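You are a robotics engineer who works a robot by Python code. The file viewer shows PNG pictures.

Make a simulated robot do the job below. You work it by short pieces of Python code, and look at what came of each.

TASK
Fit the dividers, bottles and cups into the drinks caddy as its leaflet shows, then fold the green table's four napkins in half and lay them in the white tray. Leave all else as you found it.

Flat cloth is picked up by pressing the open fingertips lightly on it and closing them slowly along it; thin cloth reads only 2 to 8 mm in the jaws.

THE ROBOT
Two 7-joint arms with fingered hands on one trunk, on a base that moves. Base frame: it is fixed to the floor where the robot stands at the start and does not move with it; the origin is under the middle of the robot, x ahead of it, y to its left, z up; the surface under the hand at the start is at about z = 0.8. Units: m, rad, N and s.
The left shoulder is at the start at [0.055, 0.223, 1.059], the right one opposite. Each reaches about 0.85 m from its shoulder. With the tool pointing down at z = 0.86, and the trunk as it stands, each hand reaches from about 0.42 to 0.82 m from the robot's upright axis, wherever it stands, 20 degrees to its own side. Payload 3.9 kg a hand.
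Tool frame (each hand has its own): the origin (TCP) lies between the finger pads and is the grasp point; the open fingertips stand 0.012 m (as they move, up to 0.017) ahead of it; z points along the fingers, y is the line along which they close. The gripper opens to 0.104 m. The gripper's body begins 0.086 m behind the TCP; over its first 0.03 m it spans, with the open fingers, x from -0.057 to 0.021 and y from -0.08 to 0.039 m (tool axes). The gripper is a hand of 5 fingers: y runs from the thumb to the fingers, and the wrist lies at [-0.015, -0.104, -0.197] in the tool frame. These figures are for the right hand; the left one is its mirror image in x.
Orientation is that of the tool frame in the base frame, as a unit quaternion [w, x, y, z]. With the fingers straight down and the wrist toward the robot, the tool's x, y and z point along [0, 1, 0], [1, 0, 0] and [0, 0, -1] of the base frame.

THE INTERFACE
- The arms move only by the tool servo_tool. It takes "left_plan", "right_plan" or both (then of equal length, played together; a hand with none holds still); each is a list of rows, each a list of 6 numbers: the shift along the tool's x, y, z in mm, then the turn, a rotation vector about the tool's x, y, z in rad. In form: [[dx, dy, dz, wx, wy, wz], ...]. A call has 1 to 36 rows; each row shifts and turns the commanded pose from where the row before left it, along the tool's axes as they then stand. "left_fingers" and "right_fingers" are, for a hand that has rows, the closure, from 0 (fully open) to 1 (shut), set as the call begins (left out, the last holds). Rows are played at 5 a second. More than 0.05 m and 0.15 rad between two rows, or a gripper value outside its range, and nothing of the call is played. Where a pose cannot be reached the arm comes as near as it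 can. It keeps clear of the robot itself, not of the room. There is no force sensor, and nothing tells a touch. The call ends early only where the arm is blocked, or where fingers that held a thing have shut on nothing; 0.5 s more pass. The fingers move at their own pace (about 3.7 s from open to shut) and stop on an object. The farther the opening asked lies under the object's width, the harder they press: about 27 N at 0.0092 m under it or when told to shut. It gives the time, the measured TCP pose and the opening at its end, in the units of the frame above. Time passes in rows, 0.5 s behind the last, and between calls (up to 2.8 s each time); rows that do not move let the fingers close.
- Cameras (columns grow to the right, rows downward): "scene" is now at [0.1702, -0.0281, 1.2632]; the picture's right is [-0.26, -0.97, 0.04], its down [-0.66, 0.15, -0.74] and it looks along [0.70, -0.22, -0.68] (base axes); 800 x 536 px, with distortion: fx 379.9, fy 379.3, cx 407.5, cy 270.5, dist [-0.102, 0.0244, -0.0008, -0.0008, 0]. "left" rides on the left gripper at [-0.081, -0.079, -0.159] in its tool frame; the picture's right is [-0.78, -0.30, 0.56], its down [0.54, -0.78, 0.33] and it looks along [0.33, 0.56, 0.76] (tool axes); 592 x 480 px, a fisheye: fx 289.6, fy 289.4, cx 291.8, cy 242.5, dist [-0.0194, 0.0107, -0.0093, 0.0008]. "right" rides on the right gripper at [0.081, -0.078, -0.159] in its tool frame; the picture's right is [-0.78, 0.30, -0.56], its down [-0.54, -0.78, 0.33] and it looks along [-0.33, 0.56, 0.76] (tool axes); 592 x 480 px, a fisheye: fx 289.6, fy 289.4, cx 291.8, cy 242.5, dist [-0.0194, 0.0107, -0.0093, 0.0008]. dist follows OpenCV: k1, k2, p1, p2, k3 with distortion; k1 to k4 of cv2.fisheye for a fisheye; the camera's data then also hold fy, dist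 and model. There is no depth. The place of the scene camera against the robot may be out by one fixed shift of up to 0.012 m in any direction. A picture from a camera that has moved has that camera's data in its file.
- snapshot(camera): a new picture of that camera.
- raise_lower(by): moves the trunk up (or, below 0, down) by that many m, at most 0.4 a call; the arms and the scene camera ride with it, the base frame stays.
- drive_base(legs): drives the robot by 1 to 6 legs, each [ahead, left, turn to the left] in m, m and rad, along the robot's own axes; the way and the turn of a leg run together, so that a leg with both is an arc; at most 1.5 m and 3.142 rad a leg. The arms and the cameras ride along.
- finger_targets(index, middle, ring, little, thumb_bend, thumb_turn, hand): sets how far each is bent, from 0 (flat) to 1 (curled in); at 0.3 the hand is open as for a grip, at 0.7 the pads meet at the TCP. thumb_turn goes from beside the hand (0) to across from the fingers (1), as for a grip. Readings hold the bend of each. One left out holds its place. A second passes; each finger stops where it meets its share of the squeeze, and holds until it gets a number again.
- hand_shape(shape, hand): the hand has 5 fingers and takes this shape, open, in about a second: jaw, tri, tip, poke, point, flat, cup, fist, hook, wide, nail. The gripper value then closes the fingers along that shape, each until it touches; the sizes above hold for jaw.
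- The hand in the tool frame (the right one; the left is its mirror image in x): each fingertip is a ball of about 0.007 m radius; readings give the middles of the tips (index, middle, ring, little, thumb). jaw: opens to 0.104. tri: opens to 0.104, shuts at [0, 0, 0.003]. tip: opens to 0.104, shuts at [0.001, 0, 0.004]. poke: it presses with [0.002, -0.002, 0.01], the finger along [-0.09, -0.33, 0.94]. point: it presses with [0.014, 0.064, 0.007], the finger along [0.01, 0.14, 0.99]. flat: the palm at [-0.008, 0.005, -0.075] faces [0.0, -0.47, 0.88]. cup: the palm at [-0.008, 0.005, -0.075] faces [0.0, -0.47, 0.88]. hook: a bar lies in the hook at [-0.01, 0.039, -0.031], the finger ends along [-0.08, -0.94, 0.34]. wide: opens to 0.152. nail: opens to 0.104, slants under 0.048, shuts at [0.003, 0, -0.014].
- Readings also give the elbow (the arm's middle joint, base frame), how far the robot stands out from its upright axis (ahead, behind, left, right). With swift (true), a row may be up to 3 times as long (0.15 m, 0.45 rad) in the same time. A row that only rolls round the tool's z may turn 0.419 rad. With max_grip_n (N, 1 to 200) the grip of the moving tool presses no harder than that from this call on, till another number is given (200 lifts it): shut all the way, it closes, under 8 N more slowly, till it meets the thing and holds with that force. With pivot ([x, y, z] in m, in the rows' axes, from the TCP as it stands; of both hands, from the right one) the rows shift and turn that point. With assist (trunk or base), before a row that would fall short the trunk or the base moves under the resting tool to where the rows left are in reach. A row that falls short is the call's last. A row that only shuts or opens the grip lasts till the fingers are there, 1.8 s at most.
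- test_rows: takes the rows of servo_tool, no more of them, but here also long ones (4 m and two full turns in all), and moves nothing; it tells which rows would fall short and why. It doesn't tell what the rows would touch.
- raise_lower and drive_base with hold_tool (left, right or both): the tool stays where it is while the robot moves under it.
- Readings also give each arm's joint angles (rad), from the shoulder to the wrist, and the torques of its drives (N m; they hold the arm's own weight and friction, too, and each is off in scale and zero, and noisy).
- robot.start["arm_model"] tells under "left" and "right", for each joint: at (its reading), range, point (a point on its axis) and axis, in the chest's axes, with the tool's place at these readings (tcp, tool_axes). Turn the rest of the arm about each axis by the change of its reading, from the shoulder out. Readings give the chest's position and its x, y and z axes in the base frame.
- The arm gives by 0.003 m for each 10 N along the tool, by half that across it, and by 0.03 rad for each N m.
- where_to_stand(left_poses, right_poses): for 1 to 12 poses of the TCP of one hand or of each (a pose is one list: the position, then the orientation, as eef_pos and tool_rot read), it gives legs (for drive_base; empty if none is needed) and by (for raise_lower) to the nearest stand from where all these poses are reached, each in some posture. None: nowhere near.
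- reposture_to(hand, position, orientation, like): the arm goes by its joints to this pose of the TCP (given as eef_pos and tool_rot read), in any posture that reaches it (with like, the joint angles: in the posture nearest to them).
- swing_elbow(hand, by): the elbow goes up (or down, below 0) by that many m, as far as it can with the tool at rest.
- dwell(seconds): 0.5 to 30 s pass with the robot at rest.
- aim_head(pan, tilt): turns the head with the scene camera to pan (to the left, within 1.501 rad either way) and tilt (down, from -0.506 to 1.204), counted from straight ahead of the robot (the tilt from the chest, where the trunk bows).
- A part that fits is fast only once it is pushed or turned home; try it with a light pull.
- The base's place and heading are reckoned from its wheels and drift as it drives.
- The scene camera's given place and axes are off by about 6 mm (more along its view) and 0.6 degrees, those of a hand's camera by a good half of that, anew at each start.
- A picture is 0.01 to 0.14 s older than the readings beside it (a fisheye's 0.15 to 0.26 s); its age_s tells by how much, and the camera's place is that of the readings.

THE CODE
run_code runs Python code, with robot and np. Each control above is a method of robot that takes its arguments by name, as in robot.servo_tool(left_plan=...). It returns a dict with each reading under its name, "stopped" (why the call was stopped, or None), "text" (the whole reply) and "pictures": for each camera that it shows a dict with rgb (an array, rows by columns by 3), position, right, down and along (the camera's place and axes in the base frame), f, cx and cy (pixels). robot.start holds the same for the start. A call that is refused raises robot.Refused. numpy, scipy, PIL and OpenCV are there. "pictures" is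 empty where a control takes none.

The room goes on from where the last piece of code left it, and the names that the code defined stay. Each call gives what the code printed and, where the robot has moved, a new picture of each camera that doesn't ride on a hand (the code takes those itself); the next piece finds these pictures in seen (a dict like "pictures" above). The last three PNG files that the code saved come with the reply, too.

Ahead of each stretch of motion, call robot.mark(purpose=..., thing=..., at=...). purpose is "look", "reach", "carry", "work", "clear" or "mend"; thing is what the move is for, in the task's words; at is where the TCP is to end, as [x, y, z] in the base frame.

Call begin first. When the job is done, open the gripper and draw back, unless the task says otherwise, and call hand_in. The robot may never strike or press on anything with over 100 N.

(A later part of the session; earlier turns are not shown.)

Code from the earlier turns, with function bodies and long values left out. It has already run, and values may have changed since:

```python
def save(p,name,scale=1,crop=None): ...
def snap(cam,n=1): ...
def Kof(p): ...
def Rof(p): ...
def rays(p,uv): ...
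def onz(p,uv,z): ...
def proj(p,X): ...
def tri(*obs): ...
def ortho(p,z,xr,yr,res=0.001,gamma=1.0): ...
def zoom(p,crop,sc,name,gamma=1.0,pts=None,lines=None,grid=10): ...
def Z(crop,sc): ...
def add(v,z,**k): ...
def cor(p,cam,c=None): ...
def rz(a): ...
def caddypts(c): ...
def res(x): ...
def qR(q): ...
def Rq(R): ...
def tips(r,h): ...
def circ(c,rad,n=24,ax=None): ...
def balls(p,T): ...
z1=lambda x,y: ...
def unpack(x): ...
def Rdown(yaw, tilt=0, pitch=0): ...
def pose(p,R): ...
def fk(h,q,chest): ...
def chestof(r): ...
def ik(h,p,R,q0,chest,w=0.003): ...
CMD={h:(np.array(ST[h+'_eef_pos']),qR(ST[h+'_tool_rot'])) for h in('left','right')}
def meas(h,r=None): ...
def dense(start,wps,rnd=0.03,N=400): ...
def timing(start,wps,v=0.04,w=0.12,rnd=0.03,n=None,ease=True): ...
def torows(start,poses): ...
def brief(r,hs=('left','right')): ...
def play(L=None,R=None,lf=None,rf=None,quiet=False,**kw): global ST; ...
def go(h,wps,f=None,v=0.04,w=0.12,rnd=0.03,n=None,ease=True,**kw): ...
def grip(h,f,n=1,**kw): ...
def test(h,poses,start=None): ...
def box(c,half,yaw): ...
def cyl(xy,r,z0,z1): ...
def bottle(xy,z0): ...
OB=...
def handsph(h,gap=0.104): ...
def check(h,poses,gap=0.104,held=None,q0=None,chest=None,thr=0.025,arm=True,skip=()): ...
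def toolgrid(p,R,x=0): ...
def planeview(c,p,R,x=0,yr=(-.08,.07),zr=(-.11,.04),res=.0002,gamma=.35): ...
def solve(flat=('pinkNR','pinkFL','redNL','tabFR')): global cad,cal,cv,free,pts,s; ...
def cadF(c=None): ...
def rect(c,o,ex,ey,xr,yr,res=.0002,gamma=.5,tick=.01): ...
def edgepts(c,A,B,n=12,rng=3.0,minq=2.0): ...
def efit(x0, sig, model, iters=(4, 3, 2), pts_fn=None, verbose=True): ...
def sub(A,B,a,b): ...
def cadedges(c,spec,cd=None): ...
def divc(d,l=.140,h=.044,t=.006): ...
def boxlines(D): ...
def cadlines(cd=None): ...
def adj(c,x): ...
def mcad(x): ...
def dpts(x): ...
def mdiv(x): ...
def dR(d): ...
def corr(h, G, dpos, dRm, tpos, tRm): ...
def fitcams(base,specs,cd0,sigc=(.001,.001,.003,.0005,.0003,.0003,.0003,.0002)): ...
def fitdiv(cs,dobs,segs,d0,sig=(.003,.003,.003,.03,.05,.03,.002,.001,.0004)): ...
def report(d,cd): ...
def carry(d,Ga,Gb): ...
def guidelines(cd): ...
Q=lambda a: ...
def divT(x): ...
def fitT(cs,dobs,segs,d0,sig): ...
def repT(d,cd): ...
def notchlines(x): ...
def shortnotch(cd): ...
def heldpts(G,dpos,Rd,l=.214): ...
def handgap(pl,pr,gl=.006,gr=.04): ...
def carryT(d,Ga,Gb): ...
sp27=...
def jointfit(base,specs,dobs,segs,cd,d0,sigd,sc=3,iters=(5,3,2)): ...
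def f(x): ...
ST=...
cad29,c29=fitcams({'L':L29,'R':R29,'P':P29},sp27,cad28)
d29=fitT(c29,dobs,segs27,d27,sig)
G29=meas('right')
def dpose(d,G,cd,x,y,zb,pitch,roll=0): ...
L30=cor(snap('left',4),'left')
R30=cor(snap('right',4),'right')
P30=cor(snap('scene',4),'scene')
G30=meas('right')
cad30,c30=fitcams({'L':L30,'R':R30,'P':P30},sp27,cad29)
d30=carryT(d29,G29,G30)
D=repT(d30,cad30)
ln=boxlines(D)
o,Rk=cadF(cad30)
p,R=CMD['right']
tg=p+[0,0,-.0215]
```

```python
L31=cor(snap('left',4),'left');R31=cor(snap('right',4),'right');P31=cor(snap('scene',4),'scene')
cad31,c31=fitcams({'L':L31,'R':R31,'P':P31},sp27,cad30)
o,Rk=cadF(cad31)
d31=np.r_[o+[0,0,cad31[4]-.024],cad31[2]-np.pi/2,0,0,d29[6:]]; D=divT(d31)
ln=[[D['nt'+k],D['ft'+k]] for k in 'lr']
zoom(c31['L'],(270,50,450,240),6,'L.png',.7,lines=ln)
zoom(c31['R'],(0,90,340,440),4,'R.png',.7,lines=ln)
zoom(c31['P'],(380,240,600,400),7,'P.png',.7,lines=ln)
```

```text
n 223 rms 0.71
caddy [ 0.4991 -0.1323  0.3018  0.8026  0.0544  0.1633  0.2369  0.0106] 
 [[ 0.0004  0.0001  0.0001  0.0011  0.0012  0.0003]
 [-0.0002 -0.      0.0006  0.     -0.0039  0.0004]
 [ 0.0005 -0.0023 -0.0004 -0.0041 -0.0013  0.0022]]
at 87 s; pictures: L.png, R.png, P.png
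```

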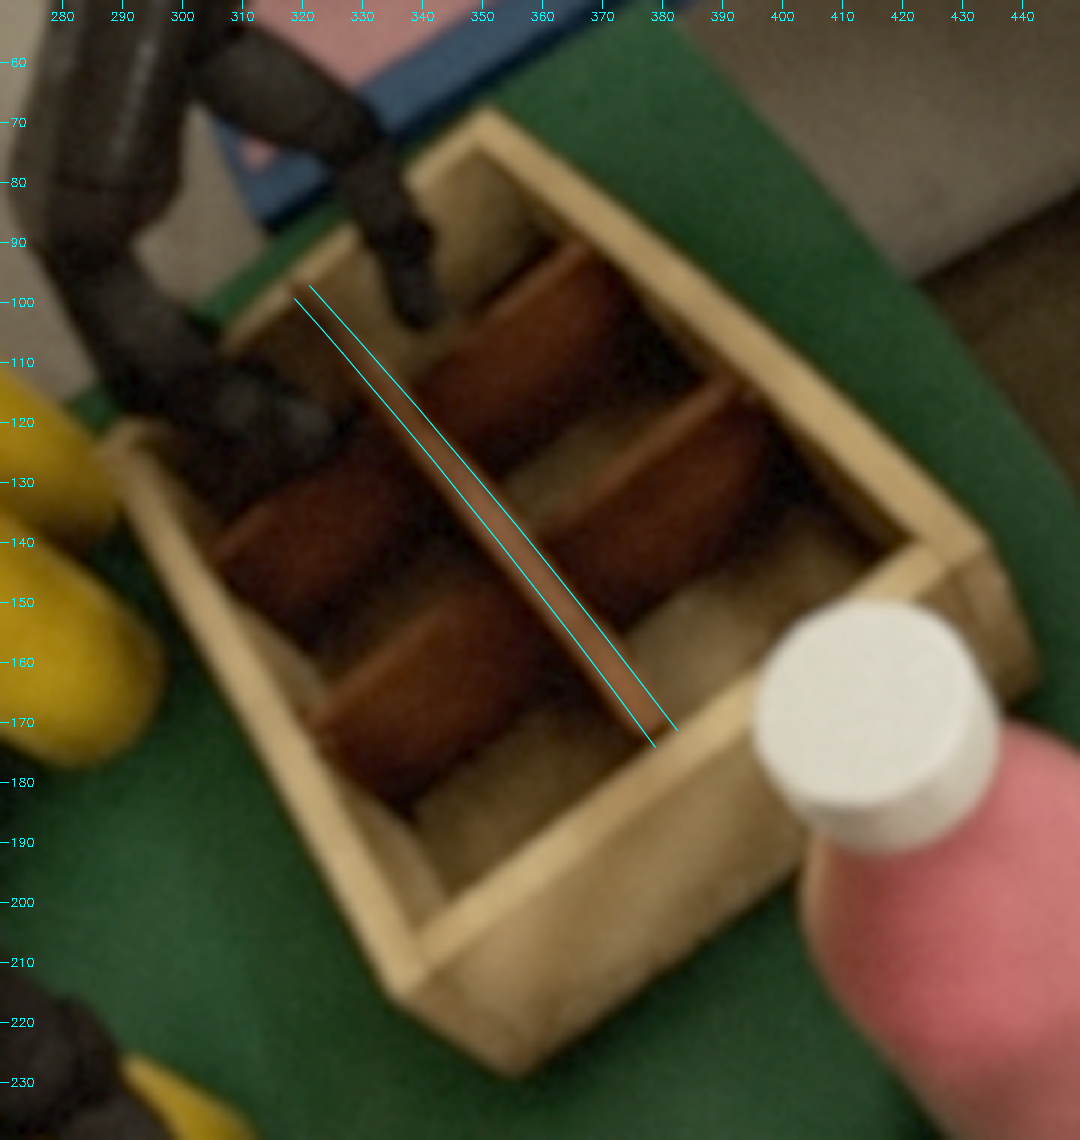

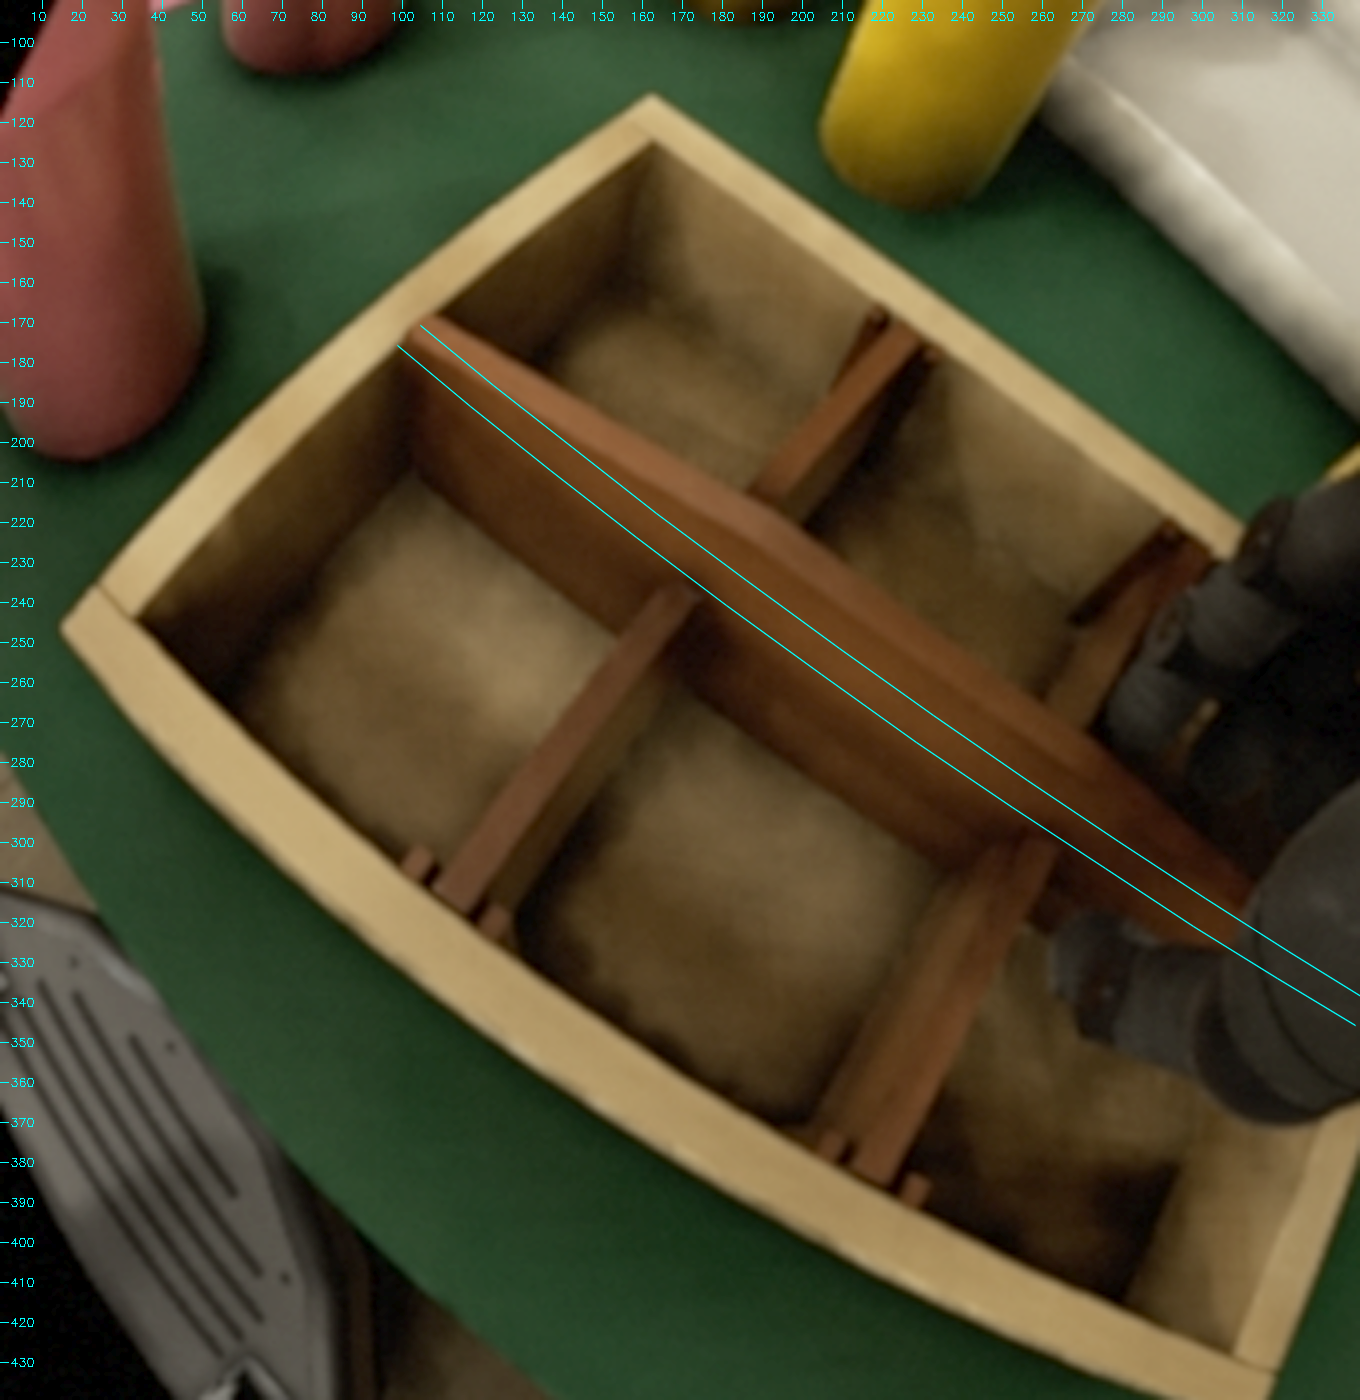

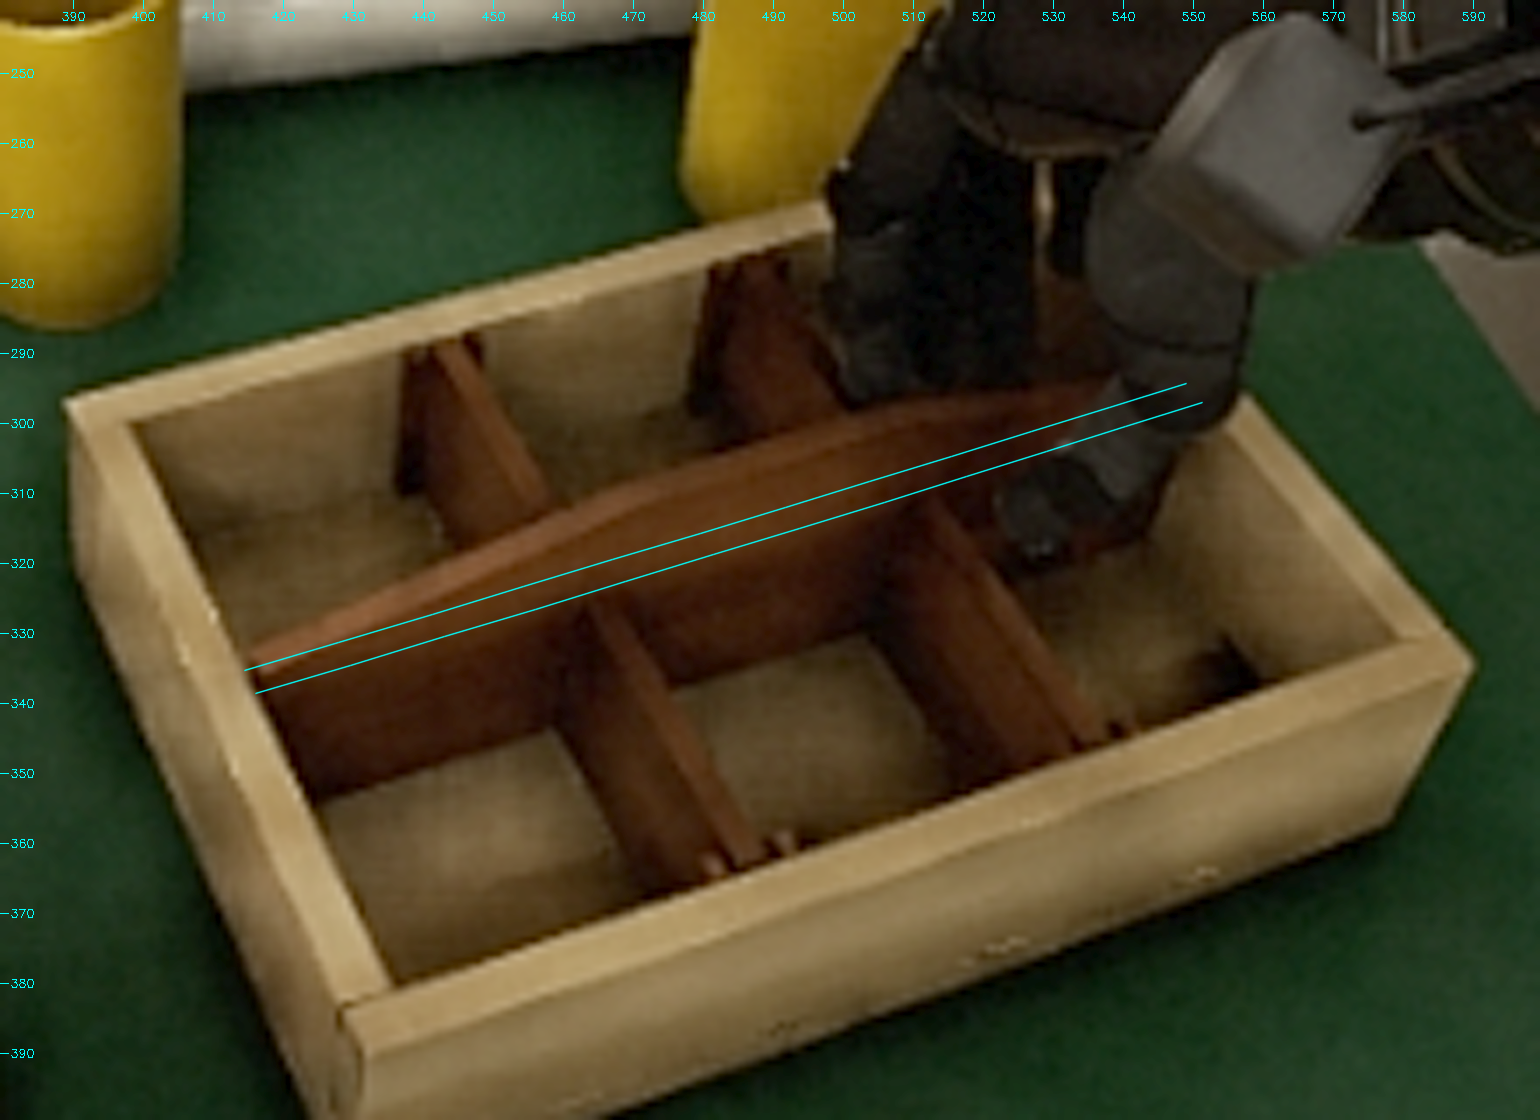

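```python
zoom(c31['L'],(355,150,405,195),18,'L.png',.7)
zoom(c31['R'],(80,145,140,215),14,'R.png',.7)
zoom(c31['P'],(400,315,450,360),18,'P.png',.7)
```

```text
at 87 s; pictures: L.png, R.png, P.png
```

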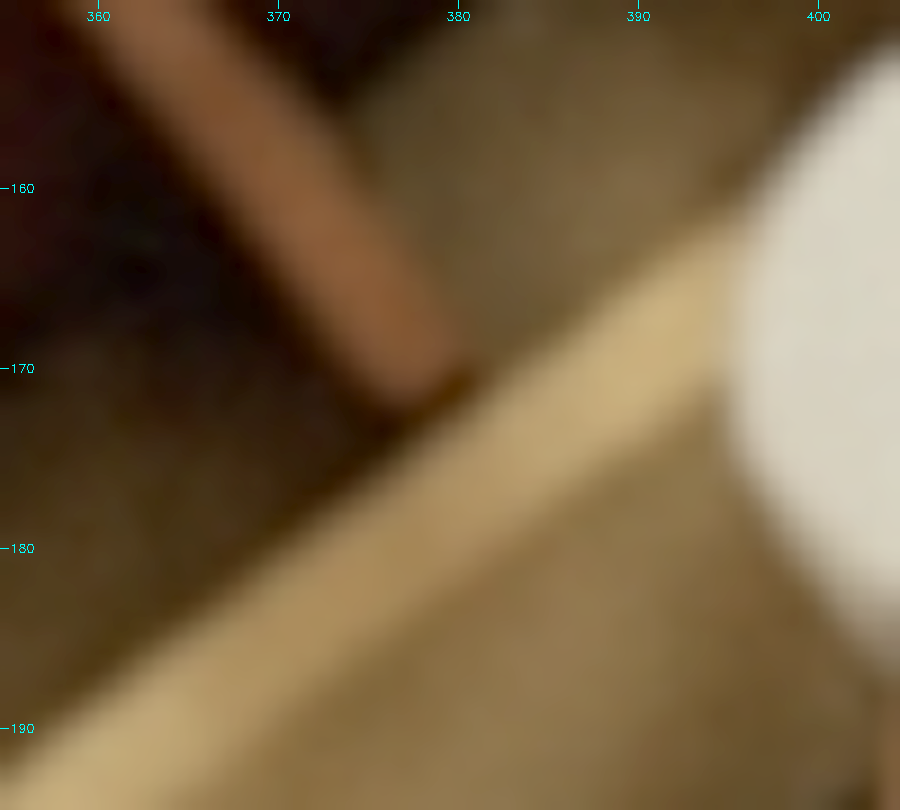

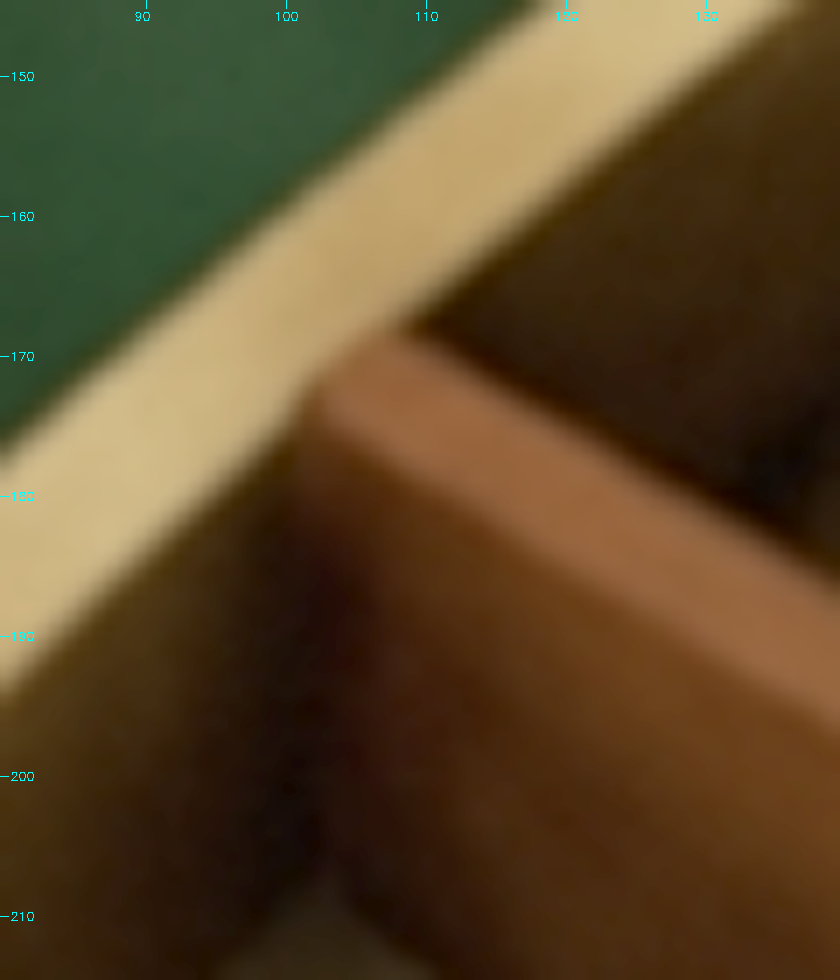

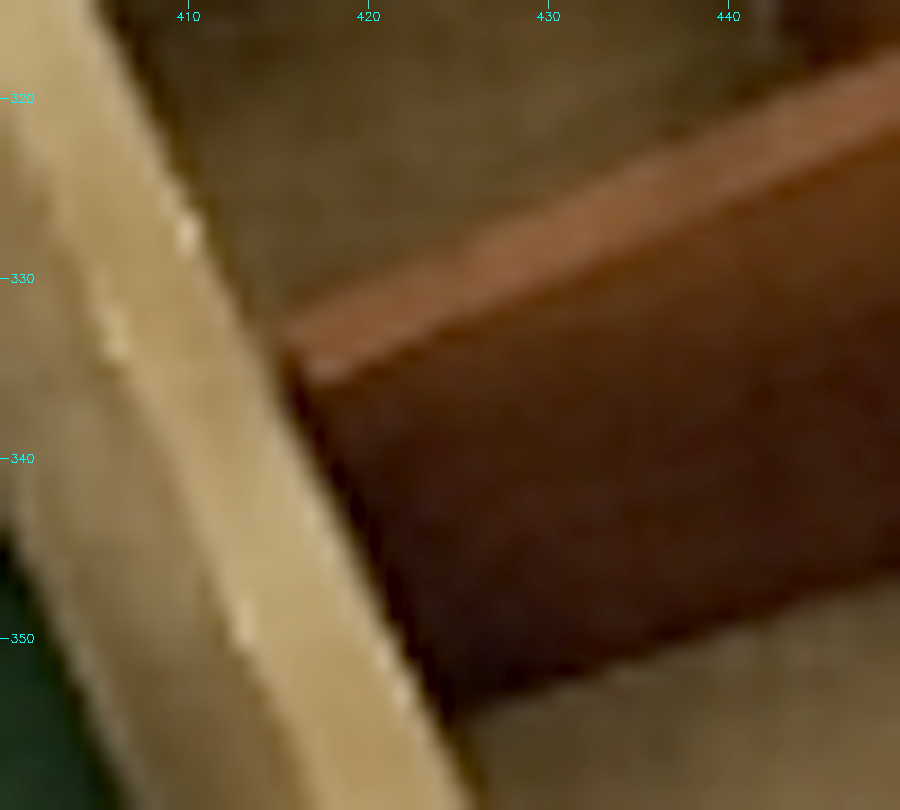

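```python
zL=Z((355,150),18);zR=Z((80,145),14);zP=Z((400,315),18)
for nm,ob in dict(ntr=[(c31['L'],zL(470,355)),(c31['R'],zR(318,395)),(c31['P'],zP(312,385))],ntl=[(c31['L'],zL(395,412)),(c31['R'],zR(385,330)),(c31['P'],zP(278,330))],nbr=[(c31['R'],zR(335,870)),(c31['P'],zP(450,720))]).items():
    X,e=tri(*[(a,np.array(b)) for a,b in ob]); print(nm,np.round((X-o)@Rk*1000,1),e)
# floor height from floor/wall edge
z1=Z((0,90),4); z2=Z((380,240),7)
for nm,ob in dict(floorFL=[(c31['R'],z1(625,290)),(c31['P'],z2(205,535))],shortbot=[(c31['R'],z1(660,680)),(c31['P'],z2(550,727))]).items():
    X,e=tri(*[(a,np.array(b)) for a,b in ob]); print(nm,np.round((X-o)@Rk*1000,1),e)
zoom(c31['P'],(380,240,600,400),7,'P.png',.45)
```

```text
ntr [ -2.  106.1  58.2] [array([-0.7,  0.2]), array([-1. ,  0.5]), array([0.1, 0.1])]
ntl [  4.  106.4  58. ] [array([0. , 0.1]), array([-0.2, -0. ]), array([ 0.2, -0.1])]
nbr [-10.1  99.   26.1] [array([-1.2,  3.1]), array([-1. , -1.6])]
floorFL [55.3 96.2 28.7] [array([ 0.7, -1.2]), array([0.3, 0.8])]
shortbot [-0.2 38.2  3.7] [array([ 0.4, -2. ]), array([0.8, 0.8])]
at 87 s; pictures: P.png
```

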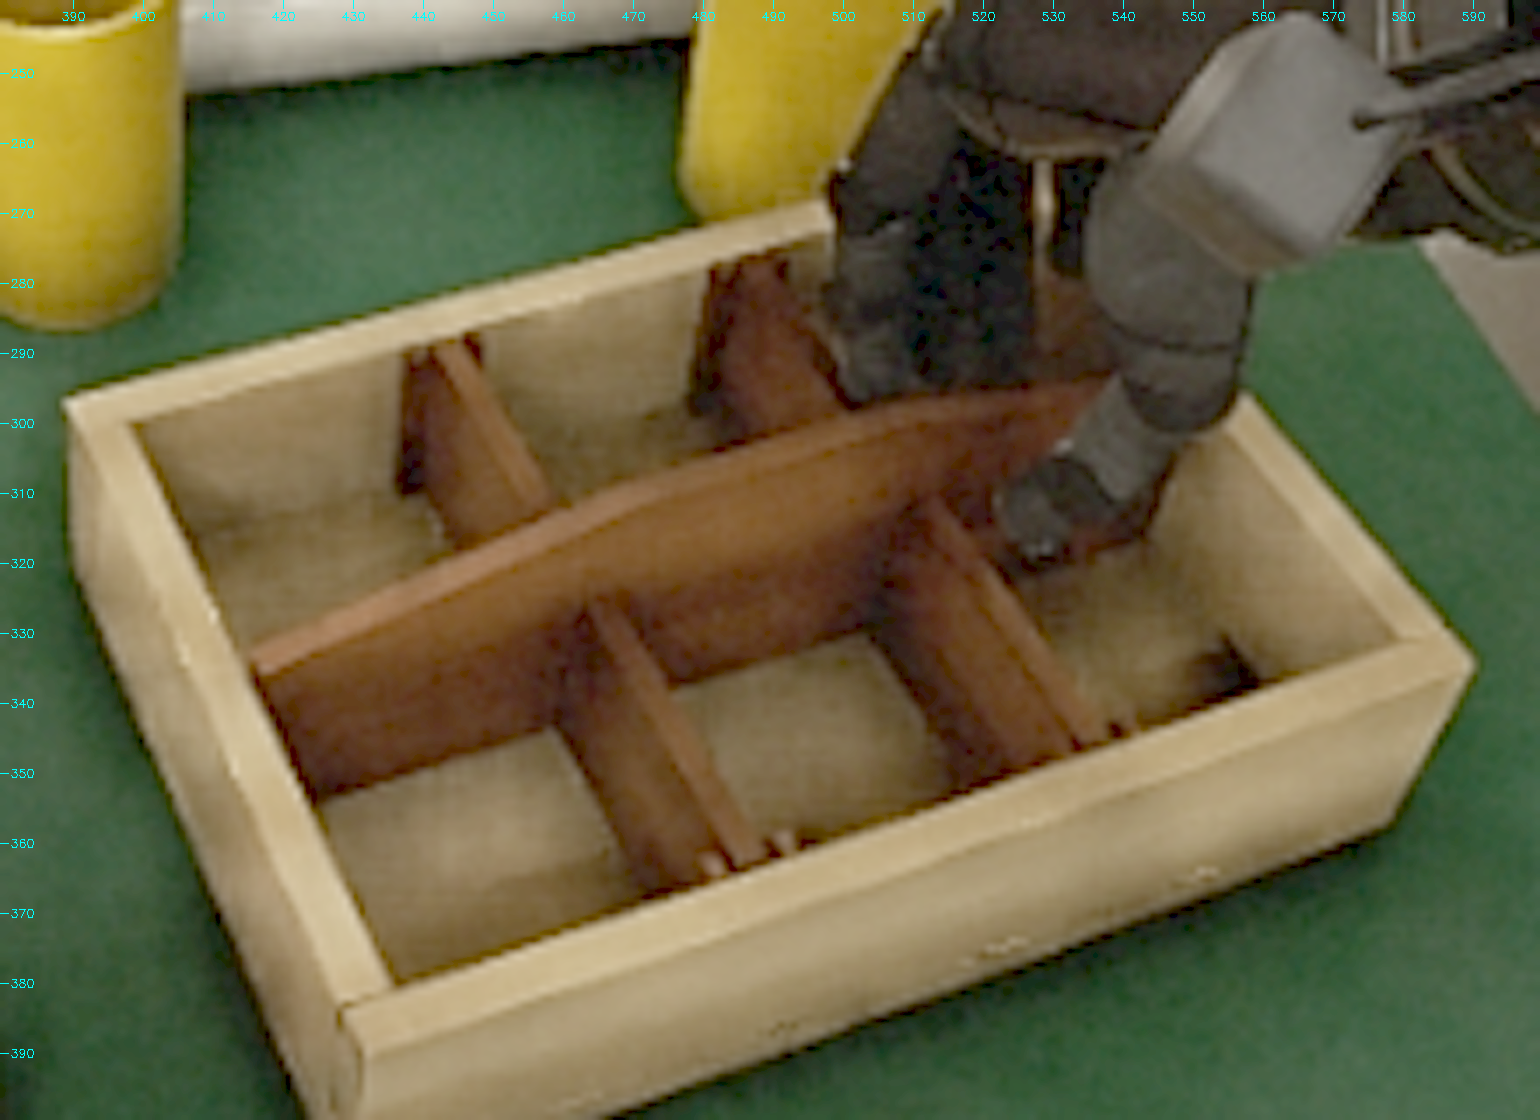

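```python
def onpl(p,uv,ax,val):
    a=(np.array(p['position'])-o)@Rk; d=rays(p,np.array(uv))[0]@Rk; t=(val-a[ax])/d[ax]; return np.round((a+t*d)*1000,1)
print('floor far',onpl(c31['P'],z2(300,511),0,.071), onpl(c31['P'],z2(650,420),0,.071))
print('long bottom',onpl(c31['P'],z2(430,765),0,-.0022),onpl(c31['P'],z2(770,662),0,-.0025),onpl(c31['P'],z2(1090,555),0,-.003))
print('short bottom',onpl(c31['P'],z2(590,792),1,.040),onpl(c31['P'],z2(900,685),1,-.034))
print('R long bottom',onpl(c31['R'],z1(510,555),0,-.0022),onpl(c31['R'],z1(830,790),0,-.0025))
print('arch top',onpl(c31['P'],z2(625,498),0,-.0025),onpl(c31['P'],z2(900,420),0,-.0025))
```

```text
floor far [71.  68.2  9.4] [ 71.  -19.8   6. ]
long bottom [-2.2 68.3  9.9] [ -2.5 -11.2   8.4] [ -3.  -91.6  10.3]
short bottom [-19.4  40.    9.3] [-18.2 -34.    9. ]
R long bottom [-2.2 78.3  8.7] [-2.5 -4.2 11.4]
arch top [-2.5 32.5 80.6] [ -2.5 -28.3  79.3]
at 87 s; pictures: none, as the robot has not moved
```

```python
print(ST['left_fingertips'],ST['left_finger_gap'],ST['left_shape'])
b1=np.array([.504,.139]);b2=np.array([.414,.050])
cups={'c1':(0.641,0.097),'c2':(0.644,0.004),'c3':(0.662,-0.183),'c4':(0.672,-0.276)}
def ring(xy,z,r,n=24): return [np.array([xy[0]+r*np.cos(a),xy[1]+r*np.sin(a),z]) for a in np.linspace(0,2*np.pi,n+1)]
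ln=[ring(b,z,r) for b in(b1,b2) for z,r in((.957,.0165),(.803,.029))]+[ring(c,.894,.025) for c in cups.values()]
zoom(c31['L'],(220,90,490,360),5,'L.png',.7,lines=ln)
zoom(c31['P'],(240,200,420,430),6,'P.png',.7,lines=ln)
zoom(c31['R'],(0,0,400,240),4,'R.png',.7,lines=ln)
```

```text
[[-0.0083, 0.0414, 0.0037], [0.0094, 0.0407, 0.0039], [0.0252, -0.0071, -0.0549], [0.0375, -0.0077, -0.062], [-0.0006, -0.0424, 0.0035]] 0.0696 tri
at 87 s; pictures: L.png, P.png, R.png
```

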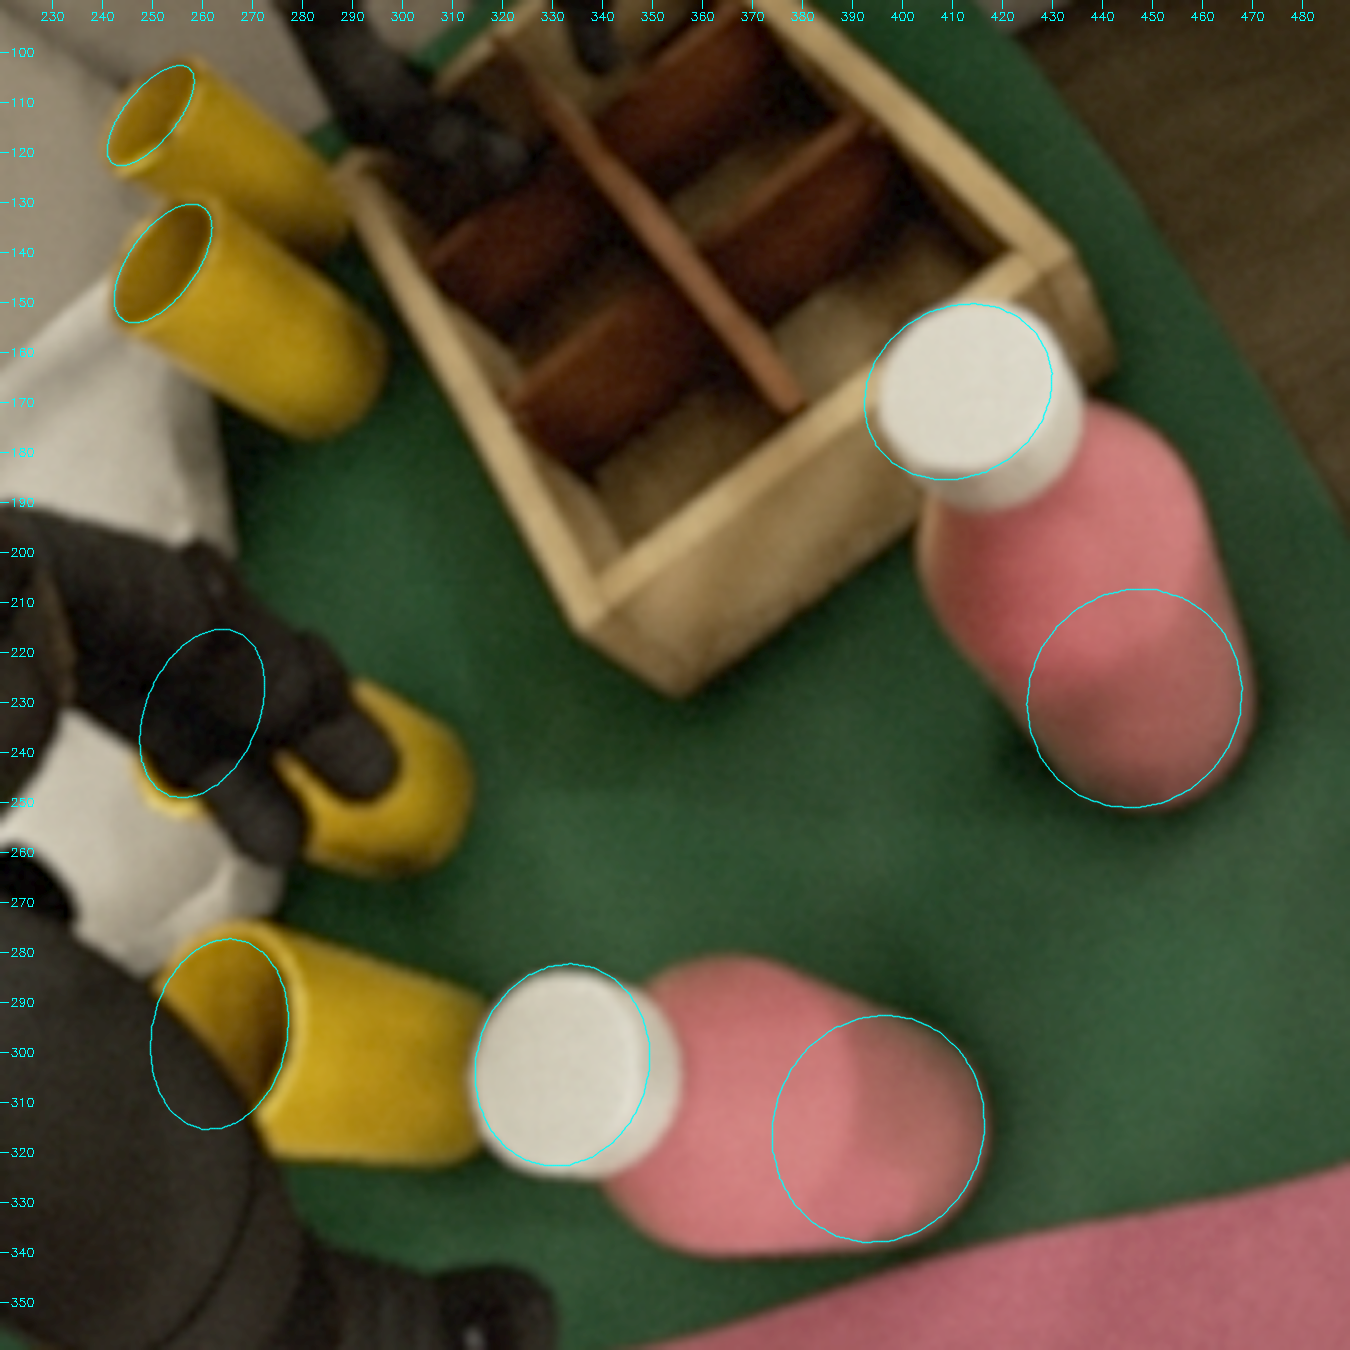

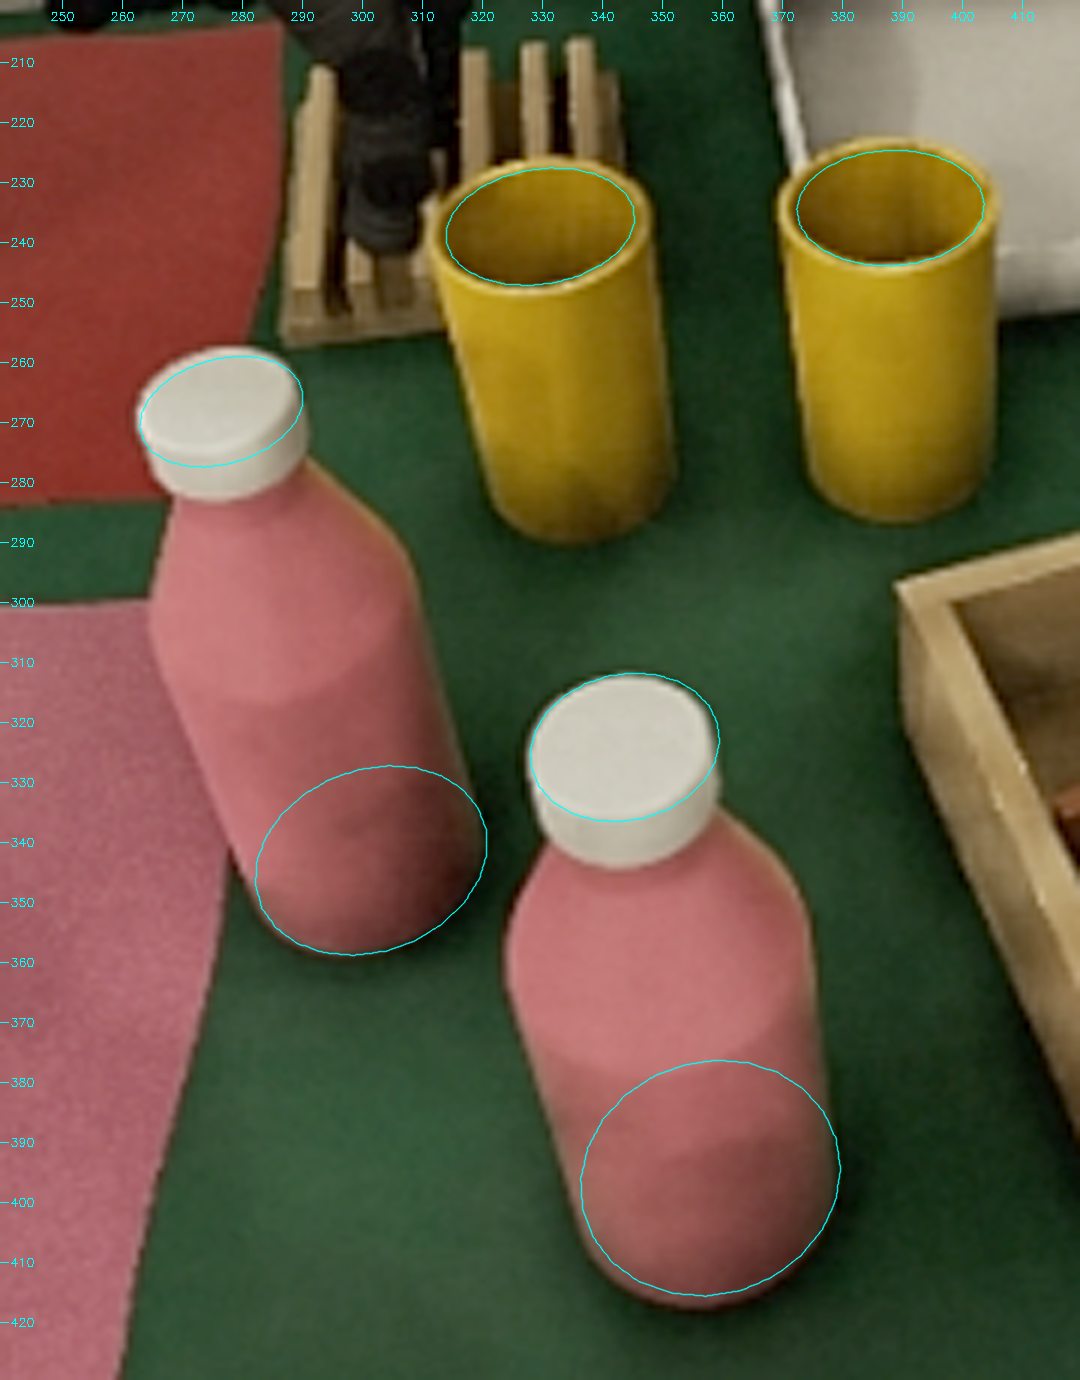

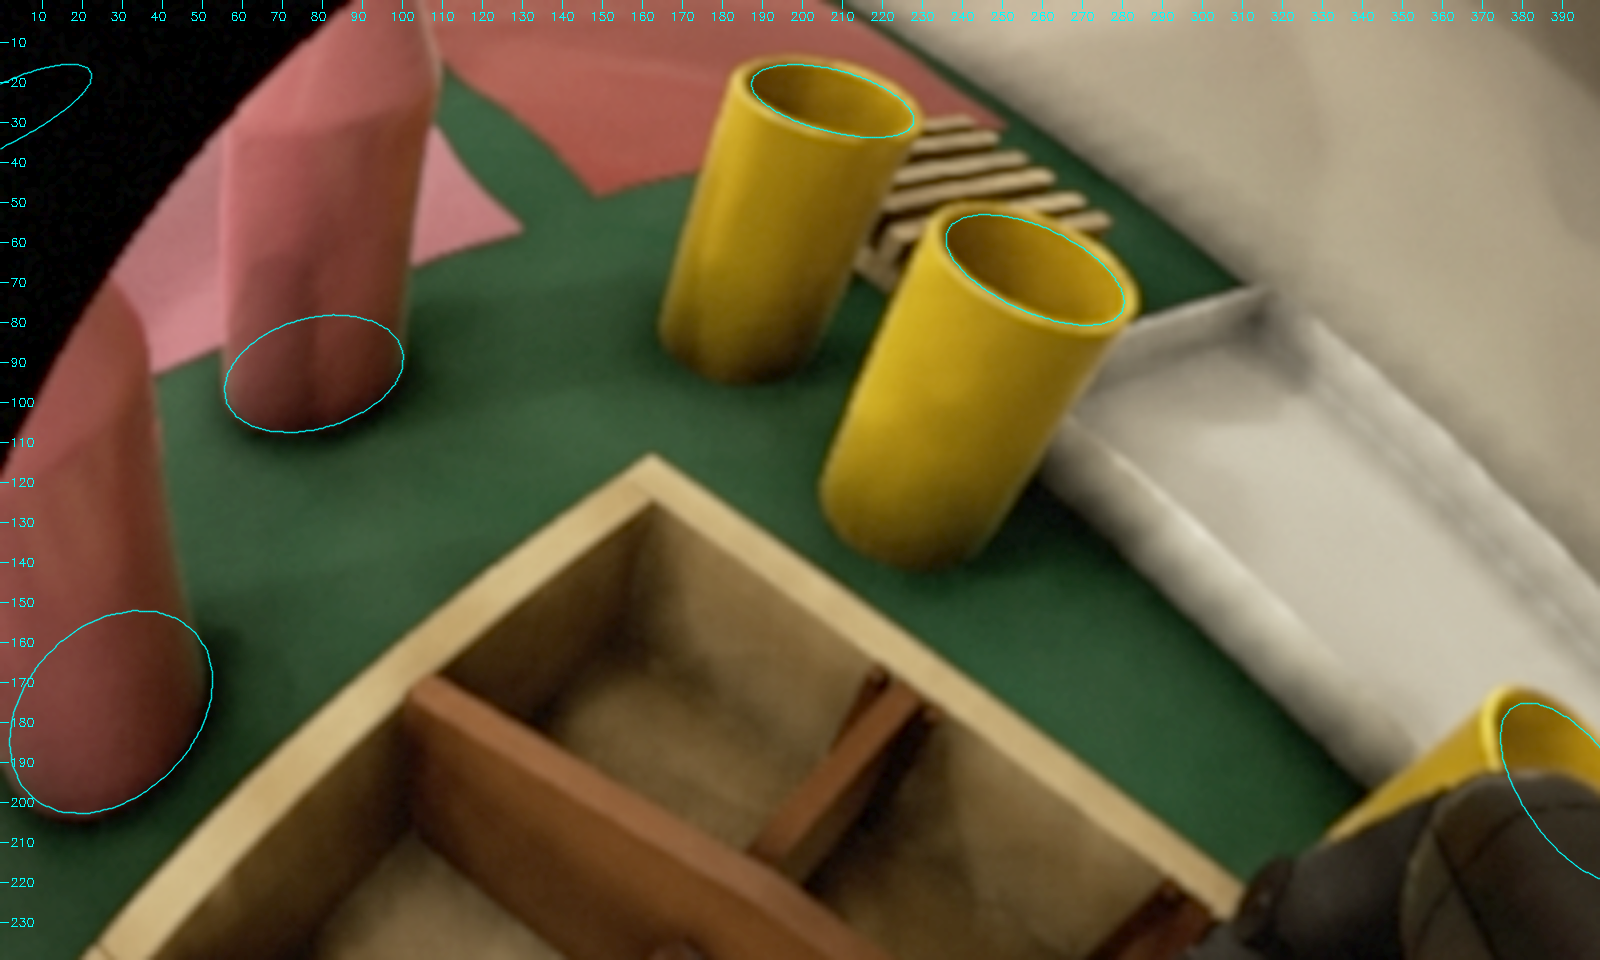

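```python
def silh(cam,A,B,r,n=6,sides=(1,-1)):
    ax=(B-A)/np.linalg.norm(B-A); v=np.array(cam['position'])-A; v=v-ax*(v@ax); dd=np.linalg.norm(v); v/=dd; w=np.cross(ax,v)
    return [(cam,A+r*(v*r/dd+s*w*np.sqrt(1-(r/dd)**2)),B+r*(v*r/dd+s*w*np.sqrt(1-(r/dd)**2)),n) for s in sides]
def arcs(cam,C,r,a0,a1,n):
    v=np.array(cam['position'])-C; b=np.arctan2(v[1],v[0]); out=[]
    for a in np.linspace(a0,a1,n):
        e=np.array([np.cos(a+b),np.sin(a+b),0]); t=np.array([-e[1],e[0],0]); out.append((cam,C+r*e-t*.001,C+r*e+t*.001,1))
    return out
import warnings
def fitb(xy,cams):
    def m(x):
        out=[]
        for k in cams:
            out+=silh(c31[k],np.array([x[0],x[1],.82]),np.array([x[0],x[1],.895]),x[2])
            if k!='R': out+=arcs(c31[k],np.array([x[0],x[1],x[3]]),x[4],1.8,4.48,9)+arcs(c31[k],np.array([x[0],x[1],x[3]-x[5]]),x[4],-1.2,1.2,7)
        return out
    return efit([*xy,.03,.957,.0165,.014],[.003,.003,.002,.002,.001,.003],m,(3,2))[0]
B1=fitb(b1,'LPR');B2=fitb(b2,'LP');print(B1,B2)
def fitc(xy,cams,cs):
    def m(x):
        out=[]
        for k in cams:
            out+=silh(cs[k],np.array([x[0],x[1],.82]),np.array([x[0],x[1],.885]),x[2])+arcs(cs[k],np.array([x[0],x[1],x[3]]),x[2],1.8,4.48,9)
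        return out
    return efit([*xy,.029,.894],[.003,.003,.002,.002],m,(3,2))[0]
CU={k:fitc(cups[k],cm,c31) for k,cm in (('c1','PR'),('c2','PR'))}; print(CU)
```

```text
n 64 rms 0.76
n 56 rms 0.7
[0.5042 0.1403 0.0291 0.9584 0.0162 0.0119] [0.4118 0.0509 0.0291 0.9587 0.016  0.0131]
n 40 rms 1.13
n 42 rms 1.15
{'c1': array([0.6394, 0.0972, 0.0284, 0.8955]), 'c2': array([0.6429, 0.0046, 0.0282, 0.8961])}
at 87 s; pictures: none, as the robot has not moved
```

```python
cad=cad31; psi=cad[2]; o,Rk=cadF(cad)
for k,c in cups.items(): OB[k]=cyl(c,.029,.80,.896)
OB['b1']=bottle(B1[:2],.8025);OB['b2']=bottle(B2[:2],.8025)
OB['arch']=box(o+[0,0,.04],[.003,.075,.04],psi)
OFF=np.array([.001,-.001,-.0015])
Rcr=Rdown(psi+np.pi/4,0)
p,R=CMD['right']
hr=np.array([.672,-.276,.945])
pr=timing(CMD['right'],[(p+[0.002,0,.07],R),(hr,Rcr)],v=.03,w=.11,rnd=.04)
check('right',pr,gap=.03)
print(test('right',pr))
Rb=CMD['left'][1]
gb1=np.array([B1[0],B1[1],.9545])+OFF-Rb@[0.0,0.0005,0]
pl=timing(CMD['left'],[(gb1,Rb)],n=len(pr))
check('left',pl,gap=.06)
cell=lambda i,j: (o+Rk@[.037*i,.074*j,0])
print(handgap((cell(1,0)+[0,0,.162],Rb),(hr,Rcr),.03,.104),handgap((cell(1,0)+[0,0,.25],Rb),(hr,Rcr),.03,.104))
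print(test('left',[(gb1+[0,0,.09],Rb),(cell(1,0)+[0,0,.25],Rb),(cell(1,0)+[0,0,.162],Rb),(cell(-1,0)+[0,0,.25],Rb),(cell(-1,0)+[0,0,.162],Rb)]))
```

```text
right 11 rows; close: {('caddy', 'fing'): (0.009, 0), ('caddy', 'thumb'): (0.0096, 0), ('arch', 'fing'): (0.0138, 0), ('arch', 'thumb'): (0.0093, 0)} ik err 0.0044 q [-1.13  2.55  1.18  0.75  2.45 -1.22 -1.07] elbow [ 0.3275 -0.3907  1.1301]
every row is in reach
right fingertips at the last pose, as now bent (base frame): [[0.676, -0.253, 0.943], [0.691, -0.261, 0.943], [0.705, -0.268, 0.947], [0.72, -0.274, 0.959], [0.66, -0.296, 0.944]]
left 11 rows; close: {('b1', 'fing'): (0.0131, 10), ('b1', 'thumb'): (0.0112, 8)} ik err 0.0000 q [ 1.95  0.88 -1.58  1.8   1.89 -1.06 -0.41] elbow [0.2727 0.4647 1.108 ]
(np.float64(0.1134), 'fing', 'fing') (np.float64(0.1125), 'fing', 'cam')
every row is in reach
left fingertips at the last pose, as now bent (base frame): [[0.466, -0.183, 0.961], [0.483, -0.178, 0.963], [0.478, -0.129, 1.023], [0.489, -0.125, 1.031], [0.45, -0.102, 0.963]]
at 87 s; pictures: scene
```

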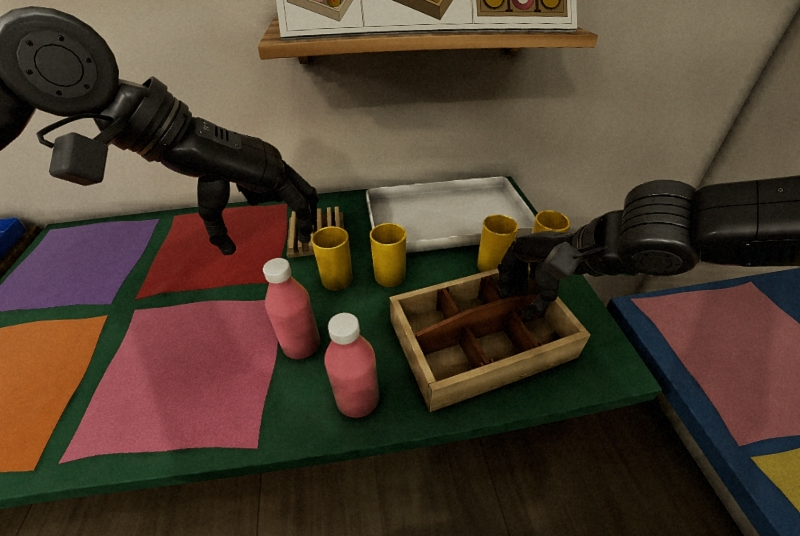

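```python
for tl,pt in((0,0),(-.15,0),(-.2,-.06)):
    Rc=Rdown(psi+np.pi/4,tl,pt)
    W=[(CMD['right'][0]+[0.002,0,.07],CMD['right'][1]),(hr,Rc),(np.array([.672,-.276,.886]),Rc),(np.array([.672,-.276,.96]),Rc),(cell(-1,-1)+[0,0,.16],Rc),(cell(-1,-1)+[0,0,.094],Rc)]
    print(tl,pt,test('right',W)[:200])
    q=None; st=CMD['right']
    for w_ in W:
        q=check('right',timing(st,[w_]),gap=.06,q0=q,thr=-1); st=w_
print(robot.start['arm_model']['right'])
```

```text
0 0 every row is in reach
right fingertips at the last pose, as now bent (base frame): [[0.49, -0.191, 0.894], [0.505, -0.199, 0.894], [0.519, -0.206, 0.898], [0.534, -0.212, 0.91], [0.474, -0.233, 0.895]
right 2 rows; close: {} ik err 0.0000 q [-0.59  2.31  0.73  1.97  1.68 -0.61  0.66] elbow [ 0.2213 -0.456   1.2184]
right 8 rows; close: {} ik err 0.0044 q [-1.13  2.55  1.18  0.75  2.45 -1.22 -1.07] elbow [ 0.3275 -0.3907  1.1301]
right 2 rows; close: {} ik err 0.0065 q [-1.13  2.55  0.94  0.83  2.67 -1.06 -1.18] elbow [ 0.3274 -0.3927  1.1257]
right 2 rows; close: {} ik err 0.0050 q [-1.13  2.55  1.25  0.74  2.39 -1.26 -1.04] elbow [ 0.3274 -0.3904  1.1314]
right 7 rows; close: {} ik err 0.0000 q [-0.82  2.1   1.12  1.82  2.14 -0.98 -0.46] elbow [ 0.2089 -0.4963  1.1533]
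right 2 rows; close: {} ik err 0.0000 q [-0.93  2.08  1.06  1.87  2.06 -0.83 -0.48] elbow [ 0.2144 -0.4995  1.1327]
-0.15 0 every row is in reach
right fingertips at the last pose, as now bent (base frame): [[0.491, -0.191, 0.893], [0.506, -0.199, 0.896], [0.519, -0.206, 0.902], [0.532, -0.211, 0.916], [0.475, -0.233, 0.89
right 2 rows; close: {} ik err 0.0000 q [-0.59  2.31  0.73  1.97  1.68 -0.61  0.66] elbow [ 0.2213 -0.456   1.2184]
right 8 rows; close: {} ik err 0.0001 q [-1.11  2.46  1.23  0.95  2.29 -1.08 -1.01] elbow [ 0.3118 -0.413   1.1322]
right 2 rows; close: {} ik err 0.0000 q [-1.13  2.47  1.05  0.99  2.44 -0.92 -1.11] elbow [ 0.3143 -0.4127  1.1238]
right 2 rows; close: {} ik err 0.0000 q [-1.02  2.5   1.05  0.93  2.45 -1.06 -1.06] elbow [ 0.3103 -0.4046  1.1553]
right 7 rows; close: {} ik err 0.0000 q [-0.56  2.15  0.81  1.94  2.1  -0.78 -0.46] elbow [ 0.1901 -0.4892  1.1938]
right 2 rows; close: {} ik err 0.0000 q [-0.66  2.14  0.74  1.98  1.98 -0.62 -0.43] elbow [ 0.2035 -0.49    1.1771]
-0.2 -0.06 every row is in reach
right fingertips at the last pose, as now bent (base frame): [[0.491, -0.191, 0.894], [0.505, -0.199, 0.898], [0.519, -0.206, 0.905], [0.531, -0.211, 0.92], [0.475, -0.234, 0.894
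right 2 rows; close: {} ik err 0.0000 q [-0.59  2.31  0.73  1.97  1.68 -0.61  0.66] elbow [ 0.2213 -0.456   1.2184]
right 8 rows; close: {} ik err 0.0001 q [-1.12  2.4   1.24  1.04  2.28 -0.99 -1.03] elbow [ 0.3005 -0.4288  1.128 ]
right 2 rows; close: {} ik err 0.0000 q [-1.13  2.41  1.06  1.07  2.44 -0.84 -1.14] elbow [ 0.3036 -0.4273  1.121 ]
right 2 rows; close: {} ik err 0.0000 q [-1.01  2.44  1.07  1.02  2.44 -0.97 -1.09] elbow [ 0.2989 -0.4207  1.1529]
right 7 rows; close: {} ik err 0.0000 q [-0.54  2.1   0.79  1.99  2.05 -0.71 -0.46] elbow [ 0.1793 -0.4981  1.186 ]
right 2 rows; close: {} ik err 0.0000 q [-0.65  2.1   0.71  2.03  1.92 -0.55 -0.43] elbow [ 0.1927 -0.4984  1.1707]
{'at': [-0.03229, 2.18568, 0.33737, 2.32024, 1.47934, -0.87266, 1.14092], 'range': [[-1.15192, 2.96706], [-0.40143, 2.56563], [-2.56563, 2.56563], [0.03491, 2.51327], [-2.86234, 2.86234], [-2.00713, 2.00713], [-3.00197, 3.00197]], 'point': [[0.0382, -0.1527, 0.0006], [0.0382, -0.2222, 0.0006], [0.04, -0.3024, 0.0573], [0.063, -0.4858, 0.1945], [0.1425, -0.4278, 0.1853], [0.2833, -0.2847, 0.1407], [0.3229, -0.2847, 0.1026]], 'axis': [[-0.0001, -1.0, 0.0008], [-0.9995, 0.0002, 0.0307], [0.0176, -0.8164, 0.5773], [-0.3071, 0.545, 0.7802], [0.6845, 0.696, -0.2168], [0.6303, -0.4158, 0.6556], [0.7205, -0.0011, -0.6935]], 'slides': [False, False, False, False, False, False, False], 'tcp': [0.4176, -0.27, -0.0376], 'tool_axes': [[0.0, 1.0, -0.0016], [0.9874, 0.0002, 0.1581], [0.1581, -0.0016, -0.9874]]}
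at 87 s; pictures: scene
```

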